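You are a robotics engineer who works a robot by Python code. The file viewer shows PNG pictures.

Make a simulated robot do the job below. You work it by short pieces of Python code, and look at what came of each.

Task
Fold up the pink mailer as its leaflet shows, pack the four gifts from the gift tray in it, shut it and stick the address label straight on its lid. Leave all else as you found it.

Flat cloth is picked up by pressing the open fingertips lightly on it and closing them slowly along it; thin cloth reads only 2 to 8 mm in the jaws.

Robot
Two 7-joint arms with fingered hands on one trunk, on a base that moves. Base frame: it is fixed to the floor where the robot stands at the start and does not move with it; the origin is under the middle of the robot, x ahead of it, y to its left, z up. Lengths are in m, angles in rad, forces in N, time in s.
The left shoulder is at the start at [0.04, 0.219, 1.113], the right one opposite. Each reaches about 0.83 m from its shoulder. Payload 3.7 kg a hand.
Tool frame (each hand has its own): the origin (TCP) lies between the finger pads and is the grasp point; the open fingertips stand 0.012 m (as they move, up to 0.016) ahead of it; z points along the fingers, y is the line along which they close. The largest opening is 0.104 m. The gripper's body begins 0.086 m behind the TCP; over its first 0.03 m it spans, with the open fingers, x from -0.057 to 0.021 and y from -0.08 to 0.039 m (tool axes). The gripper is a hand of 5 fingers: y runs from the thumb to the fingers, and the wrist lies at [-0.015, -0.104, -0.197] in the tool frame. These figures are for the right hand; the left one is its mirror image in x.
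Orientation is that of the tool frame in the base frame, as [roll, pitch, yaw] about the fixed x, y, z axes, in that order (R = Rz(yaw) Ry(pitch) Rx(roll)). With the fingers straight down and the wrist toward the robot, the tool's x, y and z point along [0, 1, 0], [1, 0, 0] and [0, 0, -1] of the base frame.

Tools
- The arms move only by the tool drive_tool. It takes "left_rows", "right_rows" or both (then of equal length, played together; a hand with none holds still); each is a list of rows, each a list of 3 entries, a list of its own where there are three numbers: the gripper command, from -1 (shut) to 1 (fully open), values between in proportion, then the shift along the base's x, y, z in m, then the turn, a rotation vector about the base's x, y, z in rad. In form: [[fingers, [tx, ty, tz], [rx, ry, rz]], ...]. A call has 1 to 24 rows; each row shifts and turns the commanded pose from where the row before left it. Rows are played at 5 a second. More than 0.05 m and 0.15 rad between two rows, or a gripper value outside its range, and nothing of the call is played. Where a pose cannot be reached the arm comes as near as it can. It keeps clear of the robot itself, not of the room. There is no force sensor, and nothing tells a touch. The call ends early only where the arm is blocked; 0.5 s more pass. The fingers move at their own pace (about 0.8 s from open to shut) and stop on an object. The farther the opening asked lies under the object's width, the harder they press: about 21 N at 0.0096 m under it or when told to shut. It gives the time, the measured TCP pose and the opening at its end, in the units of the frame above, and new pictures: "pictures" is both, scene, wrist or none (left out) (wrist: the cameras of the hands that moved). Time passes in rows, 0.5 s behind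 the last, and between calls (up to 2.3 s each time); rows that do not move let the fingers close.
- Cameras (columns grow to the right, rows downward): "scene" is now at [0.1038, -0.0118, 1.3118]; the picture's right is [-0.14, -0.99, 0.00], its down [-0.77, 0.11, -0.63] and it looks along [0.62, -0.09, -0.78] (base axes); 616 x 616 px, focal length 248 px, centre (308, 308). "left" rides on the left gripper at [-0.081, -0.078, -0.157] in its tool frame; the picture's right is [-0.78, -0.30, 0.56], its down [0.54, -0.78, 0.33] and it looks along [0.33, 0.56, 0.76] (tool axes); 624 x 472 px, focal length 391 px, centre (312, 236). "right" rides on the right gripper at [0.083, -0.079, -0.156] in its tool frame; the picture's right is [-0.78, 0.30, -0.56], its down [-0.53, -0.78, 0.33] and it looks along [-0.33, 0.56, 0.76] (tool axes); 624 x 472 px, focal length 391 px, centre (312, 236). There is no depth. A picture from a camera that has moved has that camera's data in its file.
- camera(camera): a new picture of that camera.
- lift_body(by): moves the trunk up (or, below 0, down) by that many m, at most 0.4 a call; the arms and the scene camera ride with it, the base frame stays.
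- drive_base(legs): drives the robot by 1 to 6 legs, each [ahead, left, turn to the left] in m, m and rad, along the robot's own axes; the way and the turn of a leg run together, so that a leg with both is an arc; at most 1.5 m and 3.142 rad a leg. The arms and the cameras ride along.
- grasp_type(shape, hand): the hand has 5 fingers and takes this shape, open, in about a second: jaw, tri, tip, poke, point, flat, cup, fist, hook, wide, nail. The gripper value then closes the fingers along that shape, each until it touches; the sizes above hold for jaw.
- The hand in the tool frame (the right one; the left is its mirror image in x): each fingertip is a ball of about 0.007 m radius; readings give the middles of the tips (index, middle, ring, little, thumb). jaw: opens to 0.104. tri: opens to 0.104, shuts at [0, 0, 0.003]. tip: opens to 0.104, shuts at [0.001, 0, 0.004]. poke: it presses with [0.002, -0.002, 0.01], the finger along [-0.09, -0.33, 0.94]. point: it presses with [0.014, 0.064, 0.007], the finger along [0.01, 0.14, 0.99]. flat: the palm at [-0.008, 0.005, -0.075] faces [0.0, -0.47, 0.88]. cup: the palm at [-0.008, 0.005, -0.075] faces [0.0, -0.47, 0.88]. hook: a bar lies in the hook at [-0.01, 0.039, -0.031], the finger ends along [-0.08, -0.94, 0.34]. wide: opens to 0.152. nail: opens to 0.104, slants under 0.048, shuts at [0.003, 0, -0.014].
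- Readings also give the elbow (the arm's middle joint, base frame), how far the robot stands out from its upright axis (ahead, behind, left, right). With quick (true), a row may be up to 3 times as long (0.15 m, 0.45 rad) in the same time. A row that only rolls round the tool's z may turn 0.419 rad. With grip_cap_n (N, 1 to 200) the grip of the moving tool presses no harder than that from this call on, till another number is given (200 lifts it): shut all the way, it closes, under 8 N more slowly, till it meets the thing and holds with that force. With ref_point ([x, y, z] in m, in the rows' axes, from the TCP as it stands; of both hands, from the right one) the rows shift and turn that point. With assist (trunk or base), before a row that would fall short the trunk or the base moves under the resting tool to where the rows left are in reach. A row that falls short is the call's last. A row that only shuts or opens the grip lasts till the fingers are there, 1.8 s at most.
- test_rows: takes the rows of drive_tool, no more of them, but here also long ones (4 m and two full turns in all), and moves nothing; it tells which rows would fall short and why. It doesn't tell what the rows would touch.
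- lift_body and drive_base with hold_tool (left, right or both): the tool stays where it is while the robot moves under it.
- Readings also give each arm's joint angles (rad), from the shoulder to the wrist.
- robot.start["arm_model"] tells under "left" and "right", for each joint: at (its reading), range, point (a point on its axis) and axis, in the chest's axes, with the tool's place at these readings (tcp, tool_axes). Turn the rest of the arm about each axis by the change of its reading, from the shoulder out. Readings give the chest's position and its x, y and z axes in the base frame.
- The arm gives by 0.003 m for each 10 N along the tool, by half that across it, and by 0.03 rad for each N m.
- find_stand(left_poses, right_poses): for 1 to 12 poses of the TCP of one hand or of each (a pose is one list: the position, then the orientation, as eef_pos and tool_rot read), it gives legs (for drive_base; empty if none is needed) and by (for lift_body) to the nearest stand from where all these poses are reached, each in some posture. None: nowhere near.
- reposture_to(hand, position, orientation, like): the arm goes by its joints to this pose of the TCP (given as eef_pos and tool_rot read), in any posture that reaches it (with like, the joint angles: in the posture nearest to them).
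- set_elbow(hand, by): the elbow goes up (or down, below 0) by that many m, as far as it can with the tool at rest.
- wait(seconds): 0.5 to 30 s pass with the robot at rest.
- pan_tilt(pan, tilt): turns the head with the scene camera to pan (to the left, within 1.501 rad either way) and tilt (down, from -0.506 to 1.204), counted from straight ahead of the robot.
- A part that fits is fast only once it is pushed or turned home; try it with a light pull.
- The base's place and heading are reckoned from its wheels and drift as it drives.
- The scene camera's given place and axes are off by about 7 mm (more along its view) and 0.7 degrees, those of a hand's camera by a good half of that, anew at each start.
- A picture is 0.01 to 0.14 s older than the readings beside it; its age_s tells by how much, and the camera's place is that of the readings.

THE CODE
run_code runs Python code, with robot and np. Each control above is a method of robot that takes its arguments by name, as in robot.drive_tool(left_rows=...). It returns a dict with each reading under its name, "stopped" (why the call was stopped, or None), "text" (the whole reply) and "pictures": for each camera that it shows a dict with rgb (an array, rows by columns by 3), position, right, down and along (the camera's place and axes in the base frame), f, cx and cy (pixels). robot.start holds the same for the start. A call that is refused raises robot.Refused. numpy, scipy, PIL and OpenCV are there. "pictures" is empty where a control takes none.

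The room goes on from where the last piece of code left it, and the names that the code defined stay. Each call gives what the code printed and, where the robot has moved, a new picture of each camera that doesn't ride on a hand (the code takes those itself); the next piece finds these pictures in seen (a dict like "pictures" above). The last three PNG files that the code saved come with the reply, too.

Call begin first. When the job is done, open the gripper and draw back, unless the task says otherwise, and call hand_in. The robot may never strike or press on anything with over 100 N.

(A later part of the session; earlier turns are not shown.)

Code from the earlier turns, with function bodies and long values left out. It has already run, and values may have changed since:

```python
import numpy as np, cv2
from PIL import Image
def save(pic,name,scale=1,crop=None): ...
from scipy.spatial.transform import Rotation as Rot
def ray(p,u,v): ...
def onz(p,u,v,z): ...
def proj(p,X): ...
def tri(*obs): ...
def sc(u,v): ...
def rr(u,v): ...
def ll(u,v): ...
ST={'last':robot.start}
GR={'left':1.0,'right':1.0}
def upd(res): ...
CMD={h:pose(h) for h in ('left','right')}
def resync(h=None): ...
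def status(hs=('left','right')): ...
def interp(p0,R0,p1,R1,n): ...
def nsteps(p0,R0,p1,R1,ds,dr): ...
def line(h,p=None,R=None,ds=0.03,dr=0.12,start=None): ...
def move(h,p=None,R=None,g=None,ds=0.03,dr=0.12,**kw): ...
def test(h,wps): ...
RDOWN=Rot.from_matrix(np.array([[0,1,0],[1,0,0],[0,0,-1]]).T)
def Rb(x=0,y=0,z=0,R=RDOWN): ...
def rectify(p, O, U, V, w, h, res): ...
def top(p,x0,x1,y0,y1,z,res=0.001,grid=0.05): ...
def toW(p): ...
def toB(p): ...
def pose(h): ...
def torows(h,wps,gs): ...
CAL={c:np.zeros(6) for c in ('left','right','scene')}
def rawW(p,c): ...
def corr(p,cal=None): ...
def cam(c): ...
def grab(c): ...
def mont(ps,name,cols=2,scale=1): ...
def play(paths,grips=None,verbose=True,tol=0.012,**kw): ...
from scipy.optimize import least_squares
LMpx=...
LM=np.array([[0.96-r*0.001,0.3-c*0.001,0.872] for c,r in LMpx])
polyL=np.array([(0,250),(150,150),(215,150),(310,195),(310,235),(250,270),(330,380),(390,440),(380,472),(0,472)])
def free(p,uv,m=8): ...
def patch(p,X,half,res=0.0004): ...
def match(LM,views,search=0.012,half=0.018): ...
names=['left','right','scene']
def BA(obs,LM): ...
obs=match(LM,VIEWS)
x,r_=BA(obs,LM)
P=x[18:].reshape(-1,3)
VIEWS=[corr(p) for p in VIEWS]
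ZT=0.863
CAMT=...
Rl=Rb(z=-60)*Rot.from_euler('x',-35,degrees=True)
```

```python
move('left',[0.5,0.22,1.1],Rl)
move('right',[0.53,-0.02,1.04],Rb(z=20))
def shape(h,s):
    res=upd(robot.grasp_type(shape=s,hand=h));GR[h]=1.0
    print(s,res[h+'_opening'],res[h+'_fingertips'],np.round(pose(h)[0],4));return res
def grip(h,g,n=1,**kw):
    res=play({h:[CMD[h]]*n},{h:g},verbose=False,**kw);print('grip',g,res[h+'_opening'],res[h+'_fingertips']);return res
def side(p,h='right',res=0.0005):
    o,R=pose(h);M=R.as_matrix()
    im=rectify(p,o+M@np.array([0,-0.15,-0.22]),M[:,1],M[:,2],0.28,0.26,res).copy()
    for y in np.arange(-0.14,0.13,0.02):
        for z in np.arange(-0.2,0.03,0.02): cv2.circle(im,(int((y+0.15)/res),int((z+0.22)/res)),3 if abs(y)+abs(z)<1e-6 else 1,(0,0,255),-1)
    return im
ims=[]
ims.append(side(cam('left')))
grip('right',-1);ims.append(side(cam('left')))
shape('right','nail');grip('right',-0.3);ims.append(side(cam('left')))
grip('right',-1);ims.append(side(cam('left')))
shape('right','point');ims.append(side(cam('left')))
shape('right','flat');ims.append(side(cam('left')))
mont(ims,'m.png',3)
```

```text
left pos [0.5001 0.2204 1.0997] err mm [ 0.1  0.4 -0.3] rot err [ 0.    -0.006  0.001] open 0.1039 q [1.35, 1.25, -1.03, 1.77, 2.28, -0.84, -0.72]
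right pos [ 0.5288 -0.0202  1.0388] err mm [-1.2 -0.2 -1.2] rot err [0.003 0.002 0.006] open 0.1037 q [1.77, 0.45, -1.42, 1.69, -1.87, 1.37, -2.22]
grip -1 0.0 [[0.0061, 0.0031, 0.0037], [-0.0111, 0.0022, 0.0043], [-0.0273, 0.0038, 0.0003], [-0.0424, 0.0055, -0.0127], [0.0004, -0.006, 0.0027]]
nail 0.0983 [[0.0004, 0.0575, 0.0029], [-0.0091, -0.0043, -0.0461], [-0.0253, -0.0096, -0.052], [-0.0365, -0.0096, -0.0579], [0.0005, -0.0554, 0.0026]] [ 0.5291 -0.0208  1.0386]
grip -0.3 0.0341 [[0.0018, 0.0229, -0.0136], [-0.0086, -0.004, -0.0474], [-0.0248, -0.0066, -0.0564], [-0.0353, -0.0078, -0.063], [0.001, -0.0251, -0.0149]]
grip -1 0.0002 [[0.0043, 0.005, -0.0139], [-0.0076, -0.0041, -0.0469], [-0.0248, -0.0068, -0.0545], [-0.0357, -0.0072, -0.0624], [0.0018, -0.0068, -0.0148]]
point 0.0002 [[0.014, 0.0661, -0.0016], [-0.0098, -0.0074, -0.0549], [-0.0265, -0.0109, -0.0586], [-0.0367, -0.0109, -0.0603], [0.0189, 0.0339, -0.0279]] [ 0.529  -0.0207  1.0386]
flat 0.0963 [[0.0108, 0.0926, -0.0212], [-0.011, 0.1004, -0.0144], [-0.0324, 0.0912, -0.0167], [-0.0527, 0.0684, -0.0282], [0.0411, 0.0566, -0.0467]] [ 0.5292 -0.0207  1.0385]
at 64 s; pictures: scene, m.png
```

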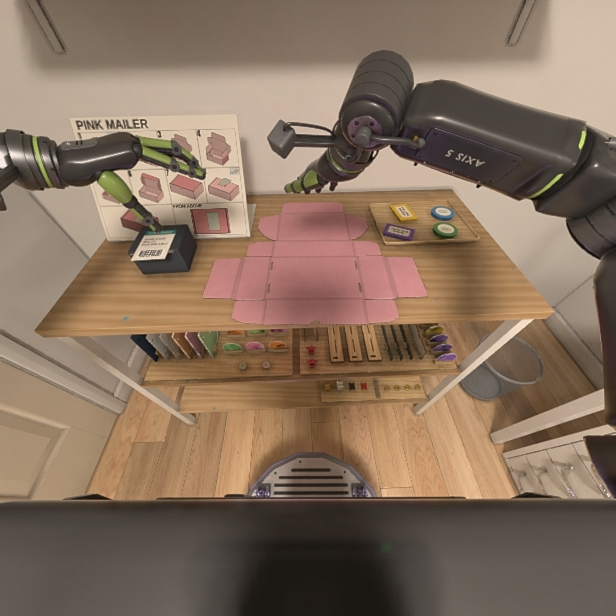

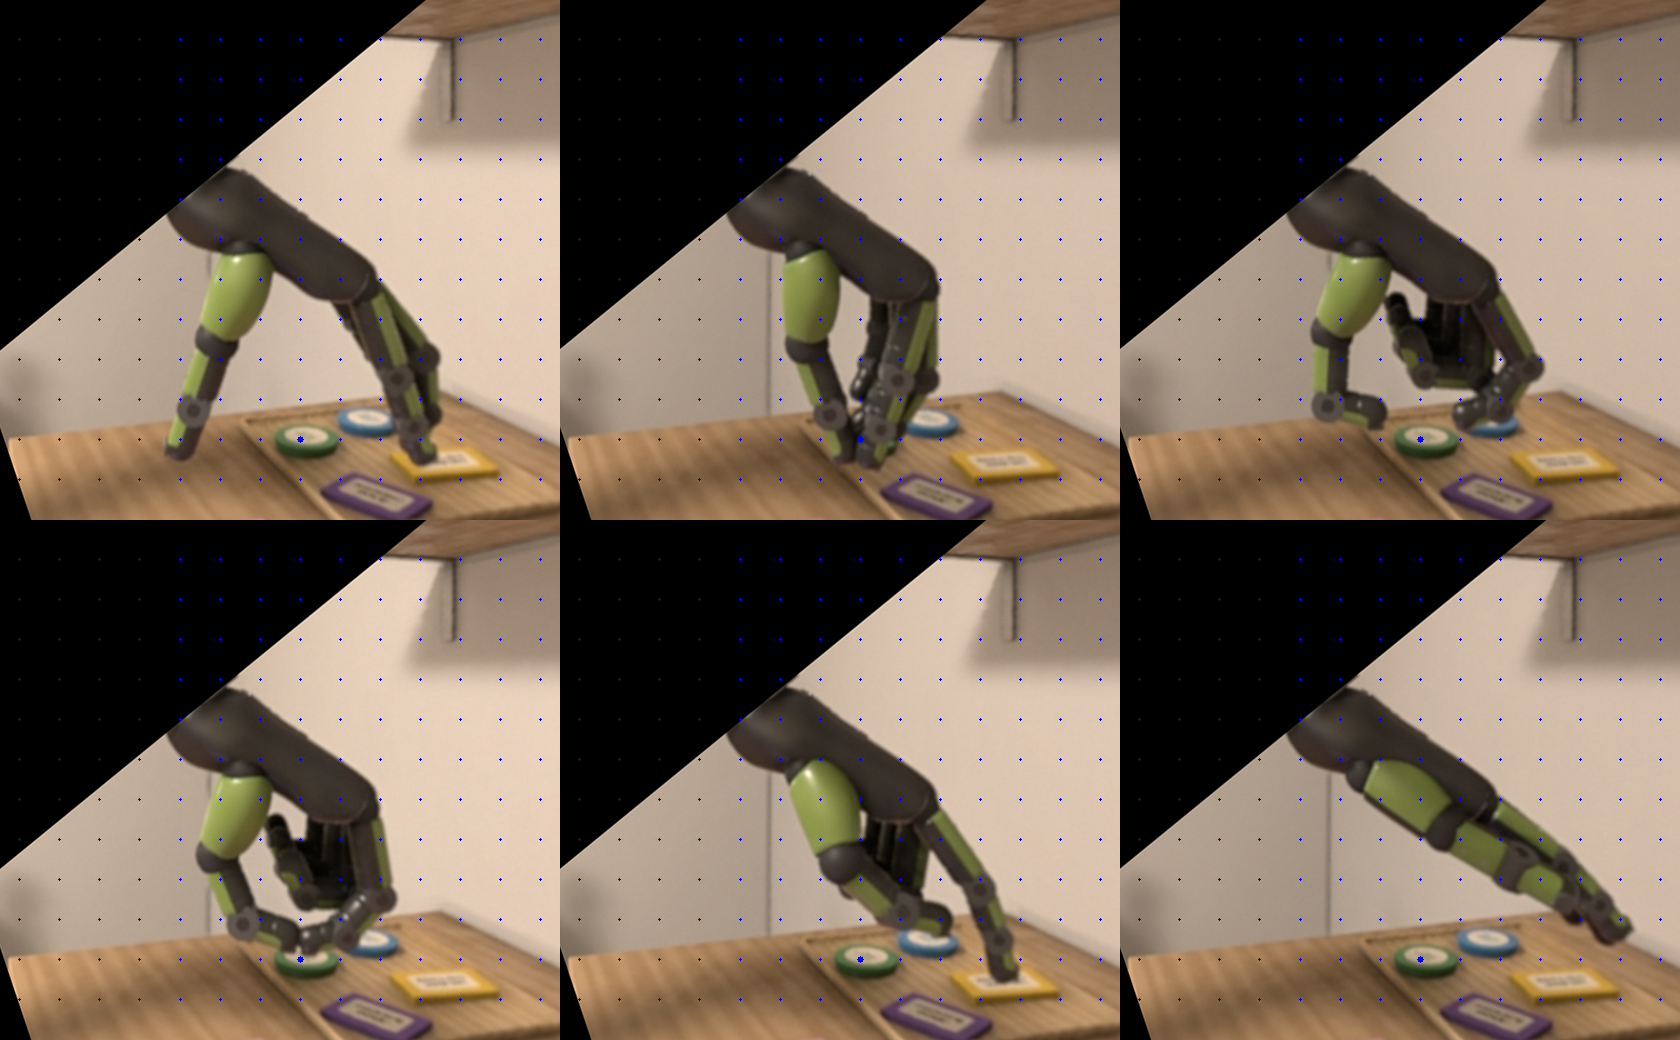

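```python
ims=[]
shape('right','hook');ims.append(side(cam('left')))
shape('right','poke');ims.append(side(cam('left')))
shape('right','tip');grip('right',-0.4);ims.append(side(cam('left')))
grip('right',-1);ims.append(side(cam('left')))
shape('right','wide');ims.append(side(cam('left')))
shape('right','jaw');grip('right',0);ims.append(side(cam('left')))
mont(ims,'m.png',3)
grip('right',-0.5);grip('right',0.5)
res=upd(robot.pan_tilt(pan=0,tilt=0.3));SU=corr(rawW(res['pictures']['scene'],'scene'));save(SU,'a.png',1.5)
res=upd(robot.pan_tilt(pan=0,tilt=0.9))
```

```text
hook 0.0398 [[0.0078, 0.0362, -0.0141], [-0.01, 0.0408, -0.0097], [-0.0279, 0.0355, -0.0145], [-0.0486, 0.0268, -0.028], [0.0476, 0.0497, -0.0435]] [ 0.5291 -0.0208  1.0386]
poke 0.0005 [[0.0016, -0.0001, 0.0027], [-0.0089, -0.0032, -0.0425], [-0.0251, -0.0074, -0.052], [-0.0385, -0.0089, -0.0568], [0.0139, 0.0001, -0.0366]] [ 0.529  -0.0207  1.0386]
tip 0.095 [[0.0, 0.0534, 0.0044], [-0.0088, -0.003, -0.0471], [-0.0254, -0.007, -0.0546], [-0.0372, -0.0079, -0.0622], [0.0001, -0.0567, 0.0021]] [ 0.5291 -0.0208  1.0386]
grip -0.4 0.0332 [[0.0014, 0.0205, 0.0037], [-0.0092, -0.0042, -0.0467], [-0.0254, -0.007, -0.0546], [-0.0365, -0.0099, -0.0614], [0.0005, -0.024, 0.0025]]
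grip -1 0.0 [[0.0024, 0.0021, 0.0043], [-0.0088, -0.004, -0.0493], [-0.0251, -0.0069, -0.0569], [-0.0357, -0.0083, -0.0633], [-0.0006, -0.0074, 0.0034]]
wide 0.1461 [[0.0056, 0.0799, -0.012], [-0.0106, 0.0757, -0.01], [-0.0275, 0.0776, -0.0125], [-0.0467, 0.0661, -0.0266], [-0.0002, -0.0798, -0.0112]] [ 0.5292 -0.0207  1.0385]
jaw 0.0988 [[0.0062, 0.0601, 0.0026], [-0.0109, 0.0609, 0.0032], [-0.0278, 0.0648, -0.0027], [-0.0421, 0.0587, -0.0205], [0.002, -0.0594, 0.001]] [ 0.5291 -0.0208  1.0386]
grip 0 0.0507 [[0.006, 0.0327, 0.0041], [-0.0107, 0.0327, 0.0036], [-0.0266, 0.0342, -0.0001], [-0.0431, 0.0357, -0.0123], [0.0004, -0.0325, 0.003]]
grip -0.5 0.0231 [[0.0067, 0.0203, 0.004], [-0.0111, 0.0198, 0.004], [-0.0267, 0.0202, 0.0], [-0.0428, 0.0232, -0.0125], [-0.0003, -0.0198, 0.0034]]
grip 0.5 0.0789 [[0.0062, 0.0462, 0.0035], [-0.0109, 0.0459, 0.0039], [-0.0278, 0.0457, 0.0007], [-0.0428, 0.0481, -0.0143], [0.0003, -0.0476, 0.0028]]
at 80 s; pictures: scene, m.png, a.png
```

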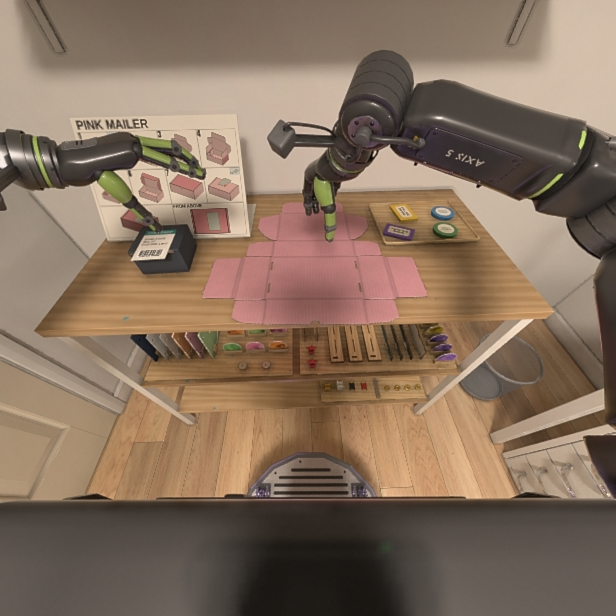

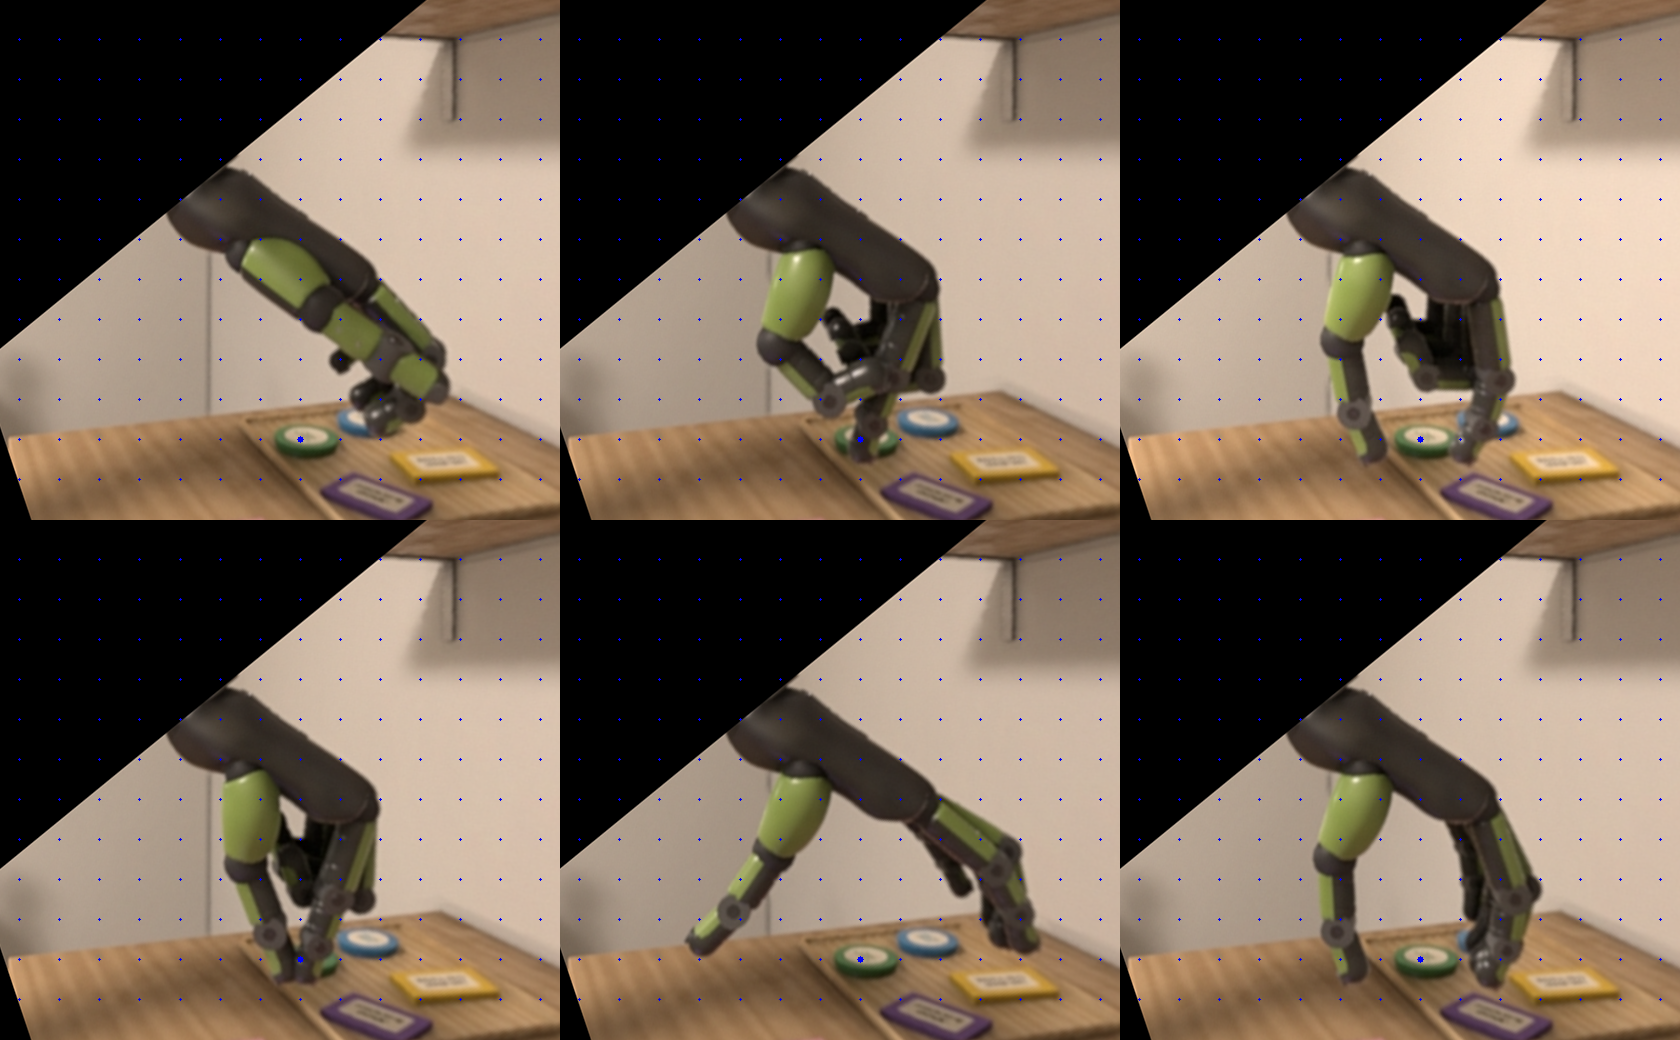

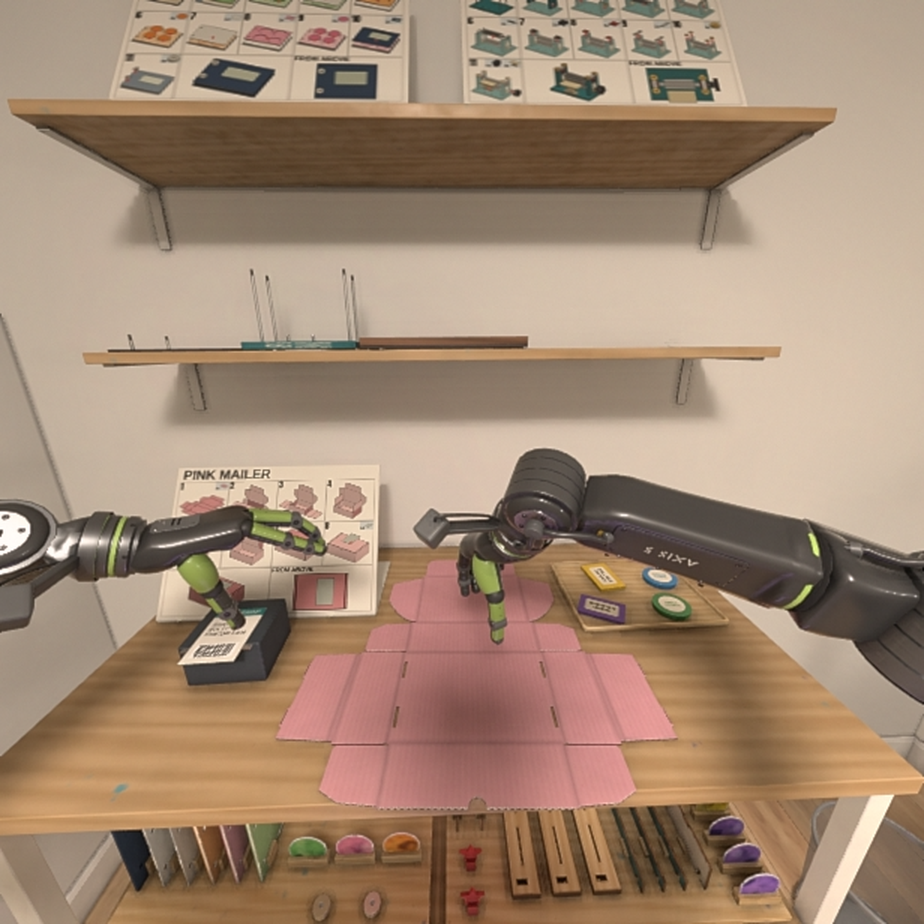

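```python
HX,HY,HW=0.076,0.1177,0.073
BOX=dict(x=0.561,y=-0.0117,z=0.863,yaw=0.,pitch=0.,roll=0.,F=0.,B=0.,lid=0.,tuck=0.,FL=0.,FR=0.,BL=0.,BR=0.,DL=0.,DR=0.,SL=0.,SR=0.,ML=0.,MR=0.,IL=0.,IR=0.)
def child(fr,o,u,ang):
    # fr=(O,U,V,N); hinge at local point o, panel runs along local unit u; fold toward N
    O,U,V,N=fr;O2=O+o[0]*U+o[1]*V;d=u[0]*U+u[1]*V;a=np.radians(ang)
    U2=d*np.cos(a)+N*np.sin(a);N2=N*np.cos(a)-d*np.sin(a);return (O2,U2,np.cross(N2,U2),N2)
def frames(b):
    R=Rot.from_euler('xyz',[b['roll'],b['pitch'],b['yaw']],degrees=True).as_matrix()
    f={'base':(np.array([b['x'],b['y'],b['z']]),R[:,0],R[:,1],R[:,2])}
    f['F']=child(f['base'],(-HX,0),(-1,0),b['F']);f['B']=child(f['base'],(HX,0),(1,0),b['B'])
    f['lid']=child(f['B'],(HW,0),(1,0),b['lid']);f['tuck']=child(f['lid'],(0.148,0),(1,0),b['tuck'])
    for k,s in(('L',1),('R',-1)):
        f['F'+k]=child(f['F'],(0,-s*0.114),(0,-s),b['F'+k]);f['B'+k]=child(f['B'],(0,s*0.114),(0,s),b['B'+k])
        f['D'+k]=child(f['lid'],(0,s*0.106),(0,s),b['D'+k])
        f['S'+k]=child(f['base'],(0,s*HY),(0,s),b['S'+k]);f['M'+k]=child(f['S'+k],(HW,0),(1,0),b['M'+k]);f['I'+k]=child(f['M'+k],(0.0075,0),(1,0),b['I'+k])
    return f
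ear=[(0,0.003),(0.072,0.003),(0.072,0.055),(0.047,0.068),(0,0.0705)]
dust=[(0,0.003),(0.011,0.004),(0.025,0.013),(0.043,0.034),(0.064,0.066),(0.064,0.120),(0,0.142)]
POLY={'base':[(-HX,-HY),(HX,-HY),(HX,HY),(-HX,HY)],'F':[(0,-.114),(HW,-.114),(HW,.114),(0,.114)],'B':[(0,-.114),(HW,-.114),(HW,.114),(0,.114)],
 'lid':[(0,-.106),(.148,-.106),(.148,.106),(0,.106)],'tuck':[(0,-.102),(.05,-.102),(.063,-.097),(.068,-.084),(.068,.084),(.063,.097),(.05,.102),(0,.102)],
 'FL':ear,'FR':[(a,-b) for a,b in ear],'BL':[(a,-b) for a,b in ear],'BR':ear,'DL':[(a,-b) for a,b in dust],'DR':dust}
for k in 'LR':
    POLY['S'+k]=[(0,-.0775),(HW,-.0775),(HW,.0775),(0,.0775)];POLY['M'+k]=[(0,-.0735),(.0075,-.0735),(.0075,.0735),(0,.0735)];POLY['I'+k]=[(0,-.0735),(.07,-.071),(.07,.071),(0,.0735)]
def pt(f,k,a,b,n=0): O,U,V,N=f[k];return O+a*U+b*V+n*N
def polys(b):
    f=frames(b);return {k:np.array([pt(f,k,*q) for q in POLY[k]]) for k in POLY}
def overlay(p,b=None,scale=2,crop=None,pts=None,only=None):
    im=np.asarray(p['rgb']).astype(np.uint8)
    x0,y0=(crop[:2] if crop else (0,0))
    if crop: im=im[crop[1]:crop[3],crop[0]:crop[2]]
    im=cv2.resize(im,None,fx=scale,fy=scale,interpolation=cv2.INTER_CUBIC)
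    T=lambda X:(proj(p,X)-[x0,y0]+0.5)*scale-0.5
    if b is not None:
        for k,P_ in polys(b).items():
            if only and k not in only: continue
            if ((P_-p['position'])@p['along']).min()<0.02: continue
            cv2.polylines(im,[np.round(T(P_)*8).astype(np.int32)],True,(0,255,255),1,cv2.LINE_AA,3)
    if pts is not None:
        for u,v in T(np.array(pts)): cv2.circle(im,(int(u),int(v)),3,(0,0,255),1)
    return im
def put(im,name): Image.fromarray(im).save(name)
# hand model (right hand, tool frame): list of chains of (x,y,z,r)
def handchains(shape,g=1):
    palm=[[(x,-0.045,-0.115,.02),(x,0.02,-0.083,.014)] for x in(0.005,-0.018,-0.04)]+[[(-.015,-.104,-.197,.042),(-.015,-.07,-.15,.03),(-.015,-.048,-.118,.028)],[(-.015,-.08,-.165,.012),(.083,-.079,-.156,.012)],[(.083,-.079,-.156,.03),(.09,-.09,-.172,.03)]]
    X=[0.007,-0.011,-0.028,-0.044];M=[(x,0.028,-0.072,.01) for x in X]
    curl=lambda i:[M[i],(X[i],.033,-.03-.004*(i-1),.009),(X[i],.003,-.032-.004*(i-1),.008),(X[i],-.006,-.052,.007)]
    I=lambda a,b,c:float(np.interp(g,[-1,0,1],[a,b,c]))
    tb=(0.003,-.027,-.088,.015)
    if shape in('jaw','tip','tri'):
        t=I(.005,.0325,.059)
        th=[tb,(0.002,I(-.027,-.043,-.042),-.05,.011),(0,I(-.016,-.042,-.053),-.014,.009),(0,-t,.003,.007)]
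        fs=[[M[0],(X[0],I(.018,.047,.049),-.03,.009),(X[0],I(.01,.042,.056),-.006,.008),(0.006 if shape=='jaw' else 0.001,t,.004,.007)]]
        for i in(1,2,3):
            dz=[0,0,-.004,-.017][i]
            fs.append([M[i],(X[i],I(.032,.054,.06),-.034+dz/2,.009),(X[i],I(.018,.046,.063),-.009+dz,.008),(X[i],t,.004+dz,.007)] if shape=='jaw' or(shape=='tri' and i==1) else curl(i))
    elif shape=='point':
        th=[tb,(.015,-.01,-.048,.011),(.02,.022,-.025,.009),(.019,.034,-.028,.007)];fs=[[M[0],(.011,.058,-.035,.009),(.013,.066,-.012,.008),(.014,.066,-.001,.007)]]+[curl(i) for i in(1,2,3)]
    elif shape=='poke':
        th=[tb,(.008,-.043,-.047,.011),(.012,-.015,-.019,.009),(.014,0,-.037,.007)];fs=[[M[0],(.005,.017,-.031,.009),(.003,.006,-.007,.008),(.002,0,.003,.007)]]+[curl(i) for i in(1,2,3)]
    elif shape=='flat':
        th=[tb,(.03,-.005,-.07,.011),(.038,.03,-.055,.009),(.041,.057,-.047,.007)]
        fs=[[M[i],q+(.007,)] for i,q in enumerate([(.0108,.0926,-.0212),(-.011,.1004,-.0144),(-.0324,.0912,-.0167),(-.0527,.0684,-.0282)])]
    return palm+[th]+fs
def handpts(h,p,R,shape,g=1):
    out=[]
    for ch in handchains(shape,g):
        ch=np.array(ch)
        for a,b in zip(ch[:-1],ch[1:]):
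            n=int(np.linalg.norm(b[:3]-a[:3])/0.006)+2
            out.append(np.linspace(a,b,n))
    A=np.concatenate(out)
    if h=='left':A[:,0]*=-1
    return R.apply(A[:,:3])+p,A[:,3]
def pdist(P,fr,poly):
    O,U,V,N=fr;L=(P-O)@np.stack([U,V,N],1);poly=np.array(poly)
    a=poly;b=np.roll(poly,-1,0);e=b-a;w=L[:,None,:2]-a[None]
    t=np.clip((w*e).sum(-1)/(e*e).sum(-1),0,1);d=np.linalg.norm(w-t[...,None]*e,axis=-1).min(1)
    cr=e[None,:,0]*w[...,1]-e[None,:,1]*w[...,0];ins=(cr>=0).all(1)|(cr<=0).all(1)
    d[ins]=0;return np.hypot(d,L[:,2]+0.001)-0.001
def clear(h,p,R,shape,g,b,lim=0.012):
    P,r=handpts(h,p,R,shape,g);f=frames(b)
    d={k:(pdist(P,f[k],POLY[k])-r).min() for k in POLY}
    return {k:round(v*1000,1) for k,v in d.items() if v<lim}
def hh(a,b):
    P,r=handpts(*a);Q,s=handpts(*b);return round(1000*(np.linalg.norm(P[:,None]-Q[None],axis=-1)-r[:,None]-s[None]).min(),1)
put(overlay(VIEWS[9],BOX),'a.png')
put(top(VIEWS[10],0.38,0.50,-0.2,0.25,0.861,0.0004,0.02),'b.png')
put(top(VIEWS[12],0.34,0.50,-0.6,0.7,0.861,0.001,0.05),'c.png')
```

```text
at 80 s; pictures: a.png, b.png, c.png
```

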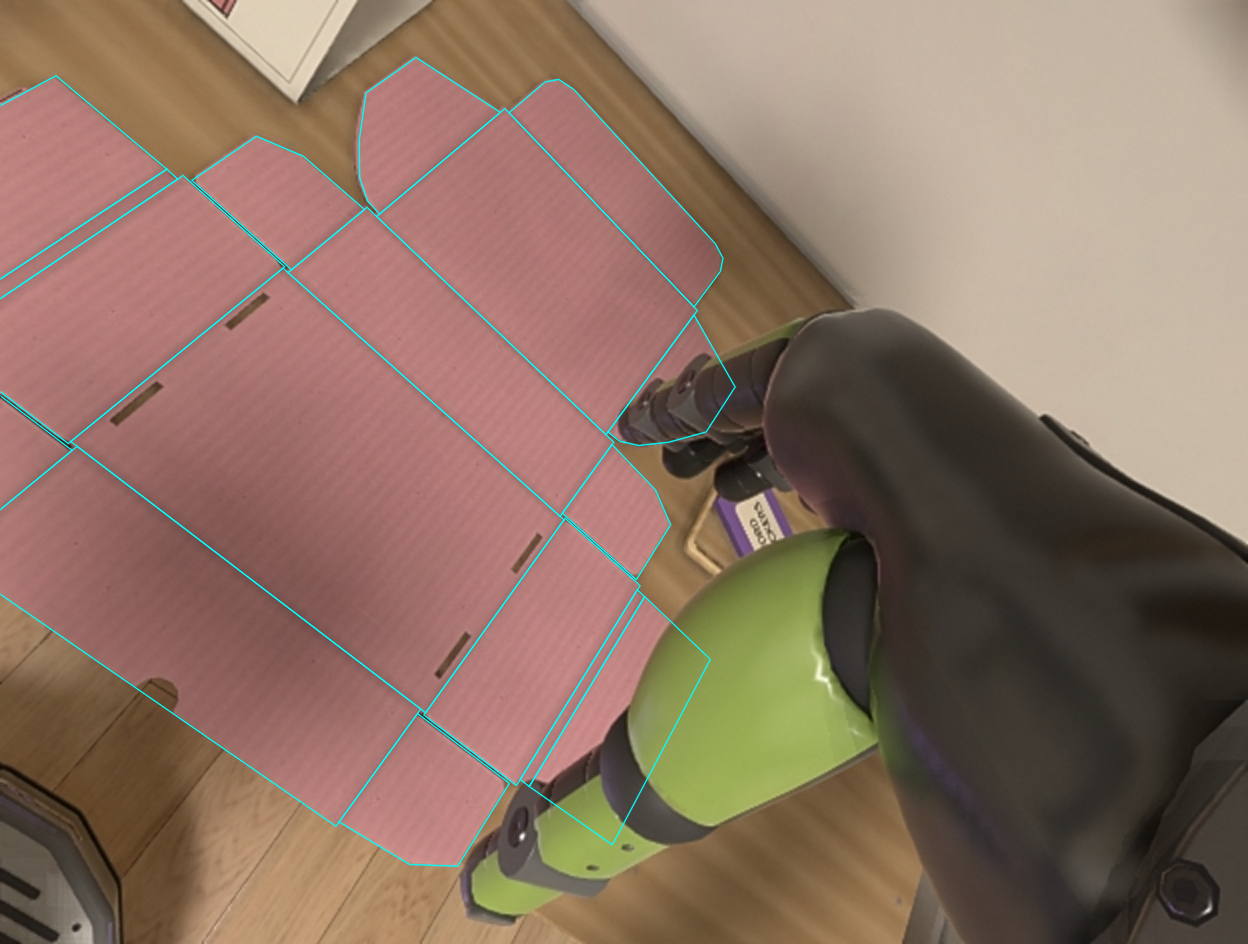

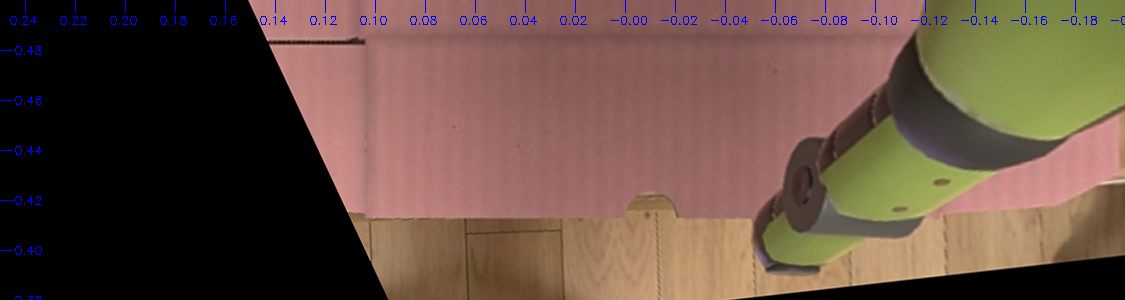

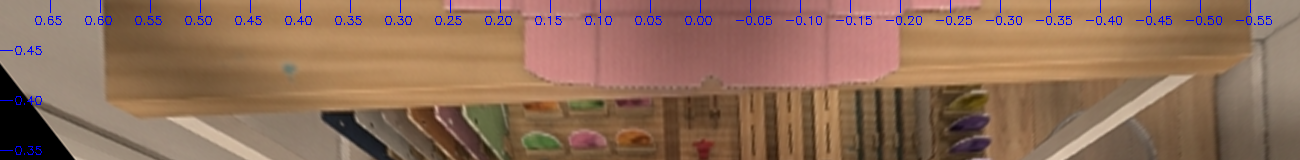

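```python
move('right',[0.47,-0.27,1.05],Rb(z=20))
RH=Rb(z=-90)
move('left',[0.565,0.0,1.0],RH,g=0.6)
move('left',[0.565,0.0,0.89],RH,ds=0.02)
def probe(h,dirv,n,step=0.001):
    for i in range(n):
        p,R=CMD[h];res=play({h:[(p+np.array(dirv)*step,R)]},verbose=False)
        q,Q=pose(h);print(np.round(CMD[h][0],4),'err',np.round((q-CMD[h][0])*1000,1),'rot',np.round((Q*R.inv()).as_rotvec(),3),np.round(np.array(res[h+'_fingertips'])[[0,1,4]][:,1:]*1000,1).tolist())
probe('left',[0,0,-1],8,0.002)
put(overlay(cam('left'),BOX),'a.png')
```

```text
right pos [ 0.4691 -0.2699  1.0467] err mm [-0.9  0.1 -3.3] rot err [ 0.005 -0.001  0.004] open 0.0789 q [1.76, 1.2, -1.33, 1.97, -1.61, 1.34, -2.69]
left pos [5.643e-01 1.000e-04 9.993e-01] err mm [-0.7  0.1 -0.7] rot err [-0.003 -0.002 -0.007] open 0.0814 q [1.64, 0.27, -1.38, 1.02, 1.99, -1.34, -0.84]
left pos [ 5.642e-01 -5.000e-04  8.894e-01] err mm [-0.8 -0.5 -0.6] rot err [-0.001 -0.002 -0.007] open 0.0814 q [1.44, 0.29, -1.4, 1.06, 1.88, -1.2, -0.9]
[0.565 0.    0.888] err [-0.7 -0.3 -1.5] rot [-0.001 -0.002 -0.007] [[48.8, 4.2], [49.5, 3.6], [-49.8, 2.9]]
[0.565 0.    0.886] err [ 0.3 -1.  -1.1] rot [-0.003 -0.002 -0.007] [[48.8, 4.2], [49.5, 3.6], [-49.8, 2.9]]
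[0.565 0.    0.884] err [-1.  -1.4 -0.6] rot [-0.003 -0.002 -0.005] [[48.8, 4.2], [49.5, 3.6], [-49.8, 2.9]]
[0.565 0.    0.882] err [-1.  -0.7 -0.2] rot [-0.003 -0.002 -0.007] [[48.8, 4.2], [49.5, 3.6], [-49.8, 2.9]]
[0.565 0.    0.88 ] err [-0.7  0.8 -1.9] rot [-0.003 -0.002 -0.007] [[48.8, 4.2], [49.5, 3.6], [-49.8, 2.9]]
[0.565 0.    0.878] err [-0.6 -0.3 -0.5] rot [-0.001 -0.002 -0.007] [[48.8, 4.2], [49.5, 3.6], [-49.8, 2.9]]
[0.565 0.    0.876] err [-1.1  1.2 -0.5] rot [-0.003 -0.002 -0.007] [[48.8, 4.2], [49.5, 3.6], [-49.8, 2.9]]
[0.565 0.    0.874] err [-1.   1.1  1.1] rot [-0.005 -0.003 -0.007] [[48.8, 4.2], [47.4, 4.6], [-49.8, 2.9]]
at 92 s; pictures: scene, a.png
```

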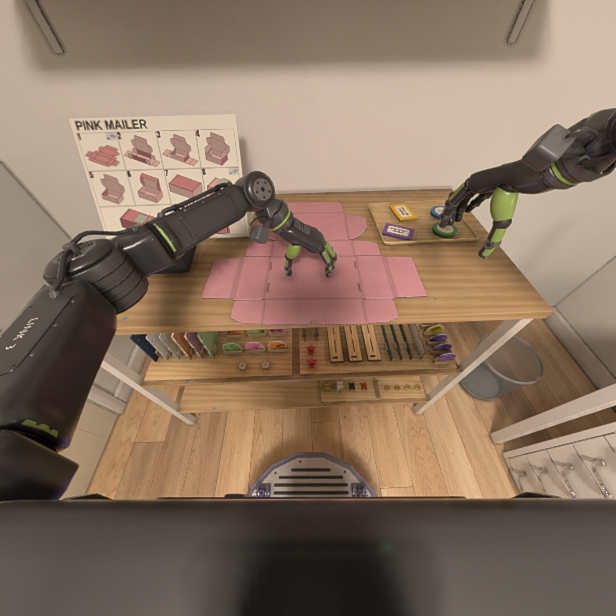

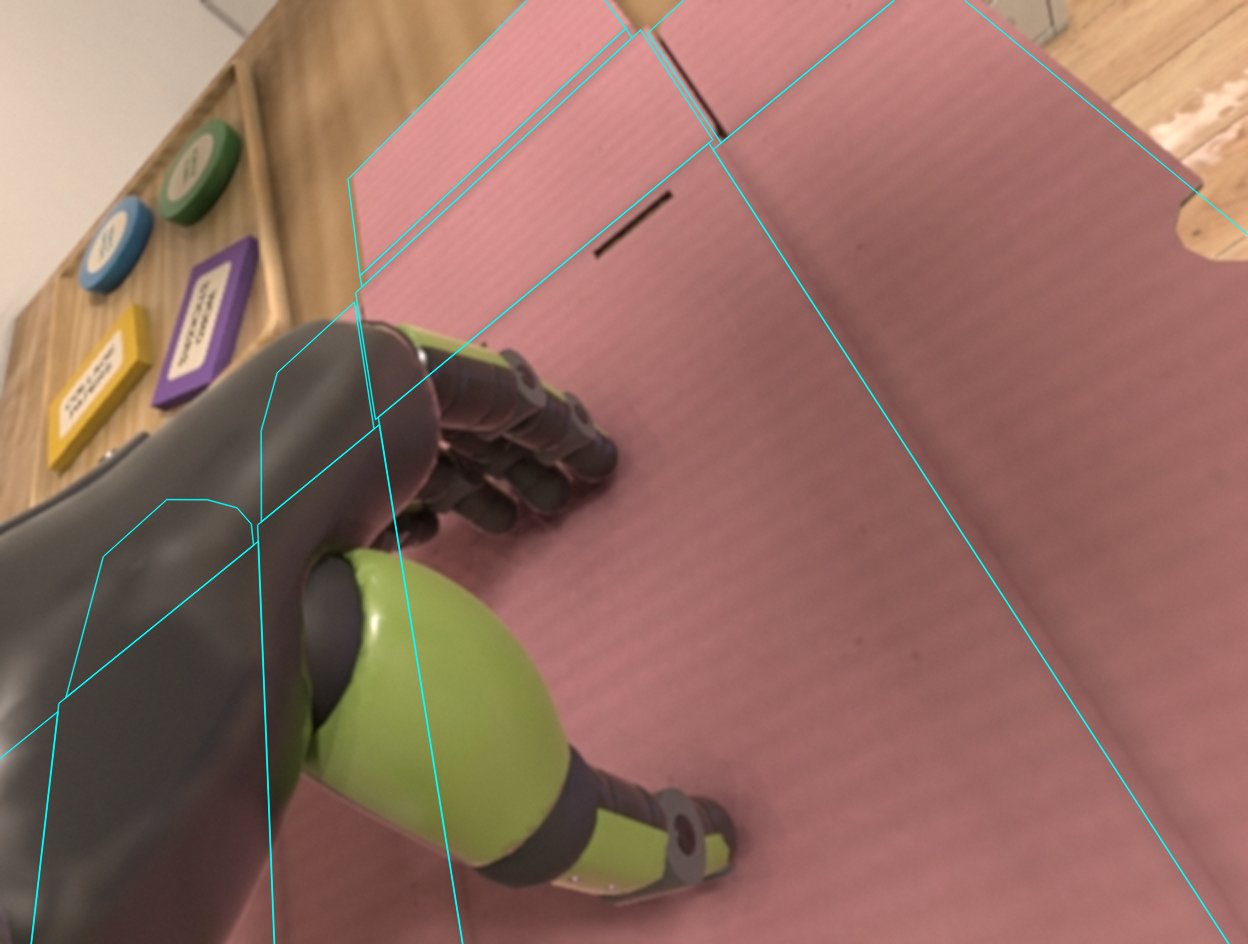

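```python
probe('left',[0,0,-1],2,0.001)
move('left',CMD['left'][0]+[-0.025,0,0],ds=0.006)
b=dict(BOX,x=BOX['x']-0.025)
put(overlay(cam('left'),b),'a.png');put(overlay(cam('scene'),b,4,(170,170,470,360)),'b.png')
```

```text
[0.565 0.    0.873] err [-1.1  0.   1.6] rot [-0.005 -0.004 -0.007] [[48.8, 4.2], [47.4, 4.6], [-49.8, 2.9]]
[0.565 0.    0.872] err [0.1 0.3 2. ] rot [-0.009 -0.004 -0.004] [[48.8, 4.2], [47.6, 3.1], [-49.8, 2.9]]
left pos [ 0.5402 -0.001   0.8749] err mm [ 0.2 -1.   2.9] rot err [-0.013 -0.009  0.002] open 0.0822 q [1.41, 0.36, -1.42, 1.22, 1.86, -1.12, -0.83]
at 94 s; pictures: scene, a.png, b.png
```

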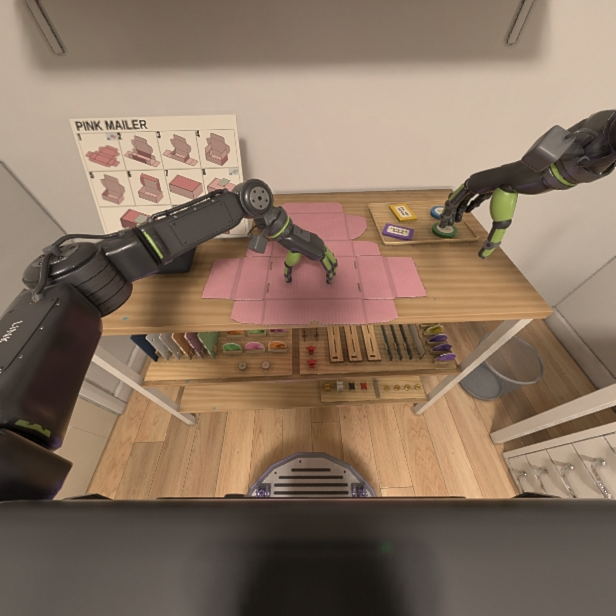

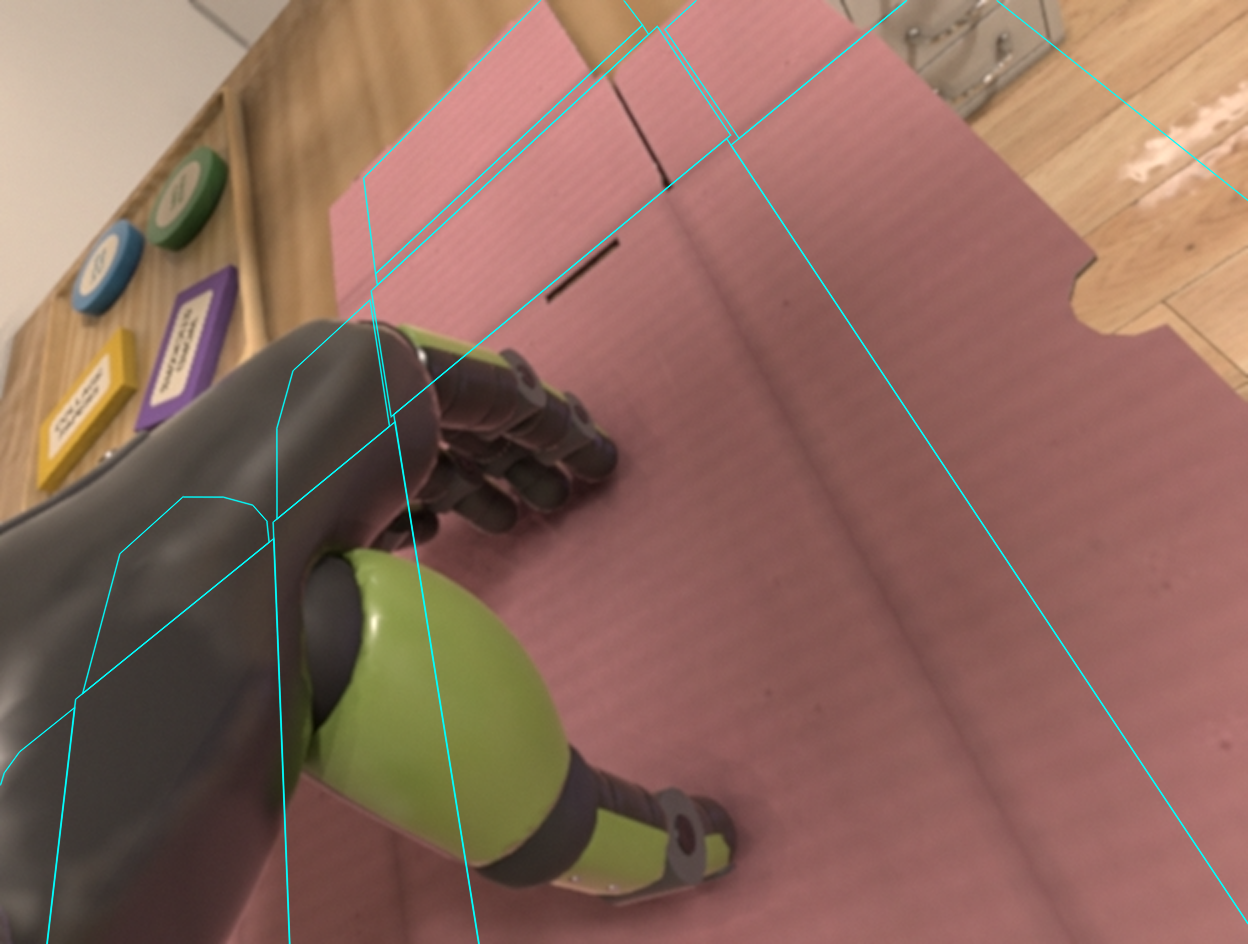

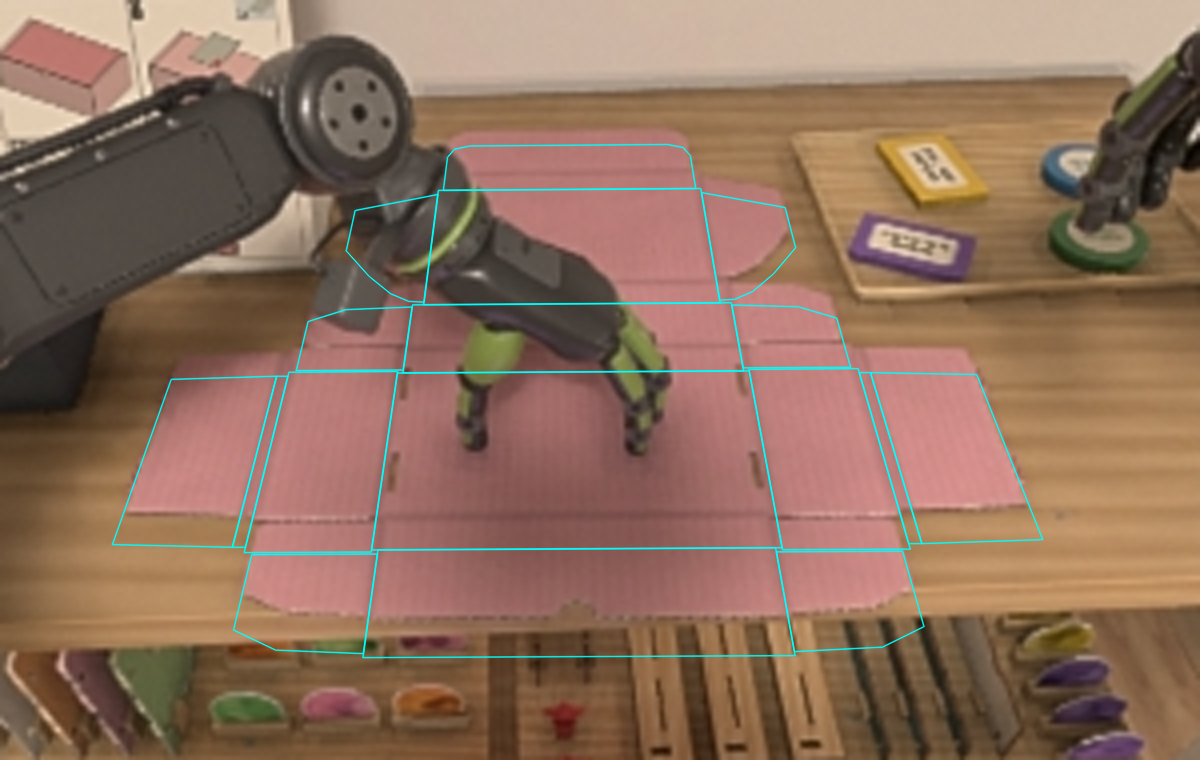

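```python
move('left',[0.54,0,0.885]);move('left',[0.575,0.01,0.885])
shape('right','flat')
def Rflat(yaw,pitch,roll=0): # fingers along yaw, pitched down by pitch, palm down
    return Rot.from_euler('z',yaw,degrees=True)*Rot.from_euler('y',pitch,degrees=True)*Rot.from_euler('x',roll,degrees=True)*Rot.from_euler('y',-31.8,degrees=True)*RDOWN
def tips(h,p=None,R=None):
    if p is None: p,R=pose(h)
    return R.apply(np.array(ST['last'][h+'_fingertips']))+p
def at(h,i,X,R): return (np.array(X)-R.apply(np.array(ST['last'][h+'_fingertips'][i])),R)
R=Rflat(25,12)
w=at('right',2,[0.417,-0.085,0.846],R);print(np.round(tips('right',*w),4))
test('right',[at('right',2,[0.40,-0.085,0.95],R),at('right',2,[0.39,-0.085,0.846],R),w])
R=Rflat(45,12)
w=at('right',2,[0.417,-0.085,0.846],R);print(np.round(tips('right',*w),4))
test('right',[at('right',2,[0.40,-0.085,0.95],R),at('right',2,[0.39,-0.085,0.846],R),w])
```

```text
left pos [0.5378 0.0016 0.8849] err mm [-2.2  1.6 -0.1] rot err [-0.003 -0.001 -0.004] open 0.0813 q [1.43, 0.36, -1.42, 1.23, 1.86, -1.14, -0.81]
left pos [0.5728 0.0091 0.8853] err mm [-2.2 -0.9  0.3] rot err [-0.003  0.001 -0.005] open 0.0817 q [1.43, 0.29, -1.38, 1.01, 1.89, -1.22, -0.96]
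flat 0.0962 [[0.0117, 0.0928, -0.0211], [-0.0109, 0.1009, -0.0143], [-0.0313, 0.0932, -0.0191], [-0.054, 0.0735, -0.0331], [0.0466, 0.0529, -0.0454]] [ 0.4686 -0.2698  1.0475]
[[ 0.3979 -0.0465  0.8477]
 [ 0.4164 -0.0628  0.8441]
 [ 0.417  -0.085   0.846 ]
 [ 0.4055 -0.1154  0.8525]
 [ 0.3416 -0.0342  0.8571]]
right hand would fall short: row 1, 2, 3 (row 1: joint 4 at its end (1 is at the shoulder); short by 0.138 m and 0.175 rad; the last pose is in reach with the trunk moved by 0.05 m; with assist the robot looks for a place from which the rows are in reach)
right fingertips at the last pose, as now bent (base frame): [[0.509, -0.319, 0.847], [0.529, -0.332, 0.843], [0.533, -0.355, 0.845], [0.525, -0.386, 0.851], [0.451, -0.313, 0.856]]
[[ 0.3858 -0.0553  0.8477]
 [ 0.4088 -0.0643  0.8441]
 [ 0.417  -0.085   0.846 ]
 [ 0.4166 -0.1175  0.8525]
 [ 0.3288 -0.063   0.8571]]
right hand would fall short: row 1, 2, 3 (row 1: joint 4 at its end (1 is at the shoulder); short by 0.091 m and 0.192 rad; another posture of the arm reaches the last pose; with assist the robot looks for a place from which the rows are in reach)
right fingertips at the last pose, as now bent (base frame): [[0.499, -0.329, 0.847], [0.522, -0.334, 0.843], [0.533, -0.355, 0.845], [0.536, -0.387, 0.851], [0.442, -0.343, 0.856]]
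at 97 s; pictures: scene
```

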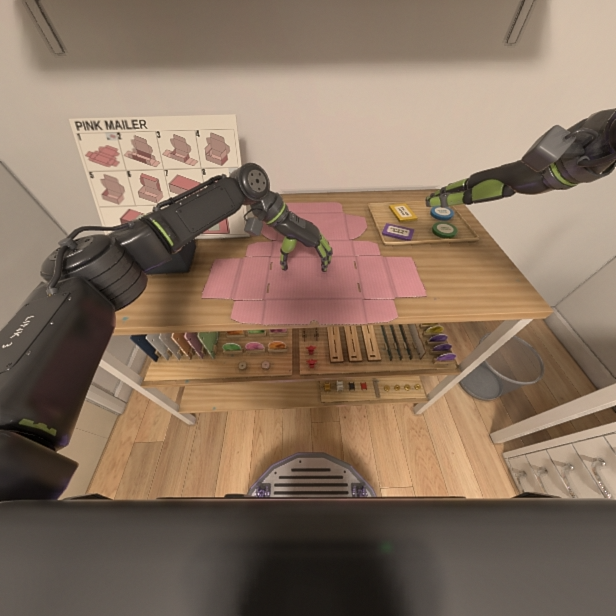

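```python
def lift(by,**kw):
    res=upd(robot.lift_body(by=by,**kw));resync();print('chest',np.round(toW(res['chest position']),3),res['trunk travel left (down, up)'],res['stopped']);return res
lift(0.1)
for yaw,pit in((40,12),(50,15),(60,15)):
    R=Rflat(yaw,pit)
    w=at('right',2,[0.417,-0.085,0.846],R)
    test('right',[at('right',2,[0.44,-0.15,0.98],R),at('right',2,[0.39,-0.085,0.90],R),at('right',2,[0.39,-0.085,0.846],R),w,at('right',2,[0.44,-0.085,0.91],R),at('right',2,[0.51,-0.085,0.92],R)])
test('left',[(np.array([0.575,0.01,0.872]),RH)])
```

```text
chest [ 8.000e-03 -1.000e-03  1.214e+00] [-0.45, 0.021] None
every row is in reach
right fingertips at the last pose, as now bent (base frame): [[0.591, -0.312, 0.921], [0.615, -0.318, 0.919], [0.626, -0.341, 0.921], [0.624, -0.375, 0.925], [0.54, -0.324, 0.928]]
every row is in reach
right fingertips at the last pose, as now bent (base frame): [[0.587, -0.318, 0.921], [0.611, -0.321, 0.918], [0.626, -0.341, 0.921], [0.63, -0.374, 0.927], [0.539, -0.339, 0.931]]
right hand would fall short: row 1, 2 (row 1: joint 7 at its end (1 is at the shoulder); short by 0.125 m and 0.384 rad; another posture of the arm reaches the last pose; with assist the robot looks for a place from which the rows are in reach)
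right fingertips at the last pose, as now bent (base frame): [[0.584, -0.325, 0.921], [0.608, -0.323, 0.918], [0.626, -0.341, 0.921], [0.636, -0.373, 0.927], [0.54, -0.354, 0.931]]
every row is in reach
left fingertips at the last pose, as now bent (base frame): [[0.679, -0.29, 0.869], [0.695, -0.287, 0.869], [0.711, -0.285, 0.873], [0.727, -0.284, 0.888], [0.672, -0.191, 0.87]]
at 99 s; pictures: scene
```

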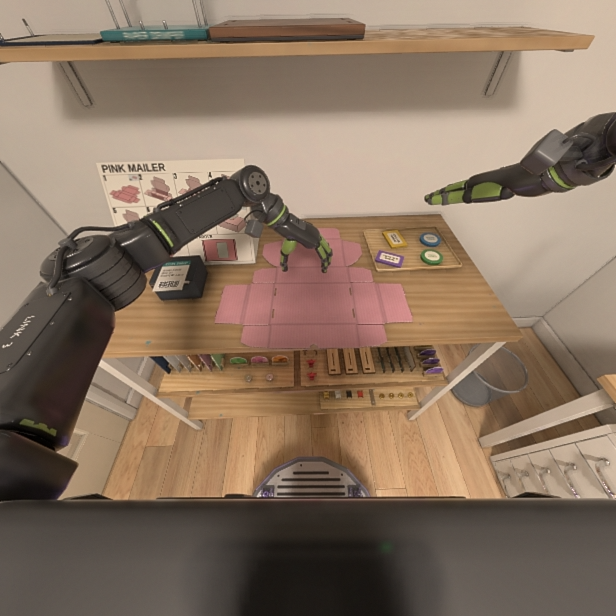

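```python
R=Rflat(40,12)
move('left',[0.575,0.01,0.885],RH);move('left',[0.575,0.01,0.872],ds=0.005)
move('right',*at('right',2,[0.44,-0.15,0.98],R))
move('right',*at('right',2,[0.39,-0.09,0.90],R))
move('right',*at('right',2,[0.39,-0.09,0.846],R),ds=0.02)
print(np.round(tips('right'),4))
put(overlay(cam('right'),BOX,pts=tips('right')),'a.png')
```

```text
left pos [0.5733 0.0114 0.8866] err mm [-1.7  1.4  1.6] rot err [-0.001  0.003  0.003] open 0.0817 q [1.28, 0.24, -1.43, 0.9, 1.87, -1.09, -1.09]
left pos [0.5734 0.0106 0.8742] err mm [-1.6  0.6  2.2] rot err [-0.003  0.001  0.005] open 0.0815 q [1.26, 0.23, -1.42, 0.87, 1.87, -1.08, -1.12]
right pos [ 0.3546 -0.1765  0.9233] err mm [ 0.3  2.9 -1.2] rot err [-0.002 -0.003  0.003] open 0.0 q [0.55, 1.42, -1.14, 2.45, -2.87, 0.47, -2.25]
right pos [ 0.3022 -0.1164  0.8435] err mm [-2.2  2.9 -1. ] rot err [-0.004 -0.002 -0.001] open 0.0 q [-0.37, 0.81, -0.45, 2.4, -2.87, 0.65, -2.92]
right pos [ 0.304  -0.1164  0.7898] err mm [-0.3  2.9 -0.7] rot err [-0.004 -0.002  0.001] open 0.0 q [-0.38, 0.75, -0.5, 2.22, -2.88, 0.49, -3.0]
[[ 0.3597 -0.0531  0.8456]
 [ 0.3823 -0.0644  0.8434]
 [ 0.3895 -0.0868  0.8453]
 [ 0.3841 -0.1214  0.8507]
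 [ 0.306  -0.0603  0.8524]]
at 107 s; pictures: scene, a.png
```

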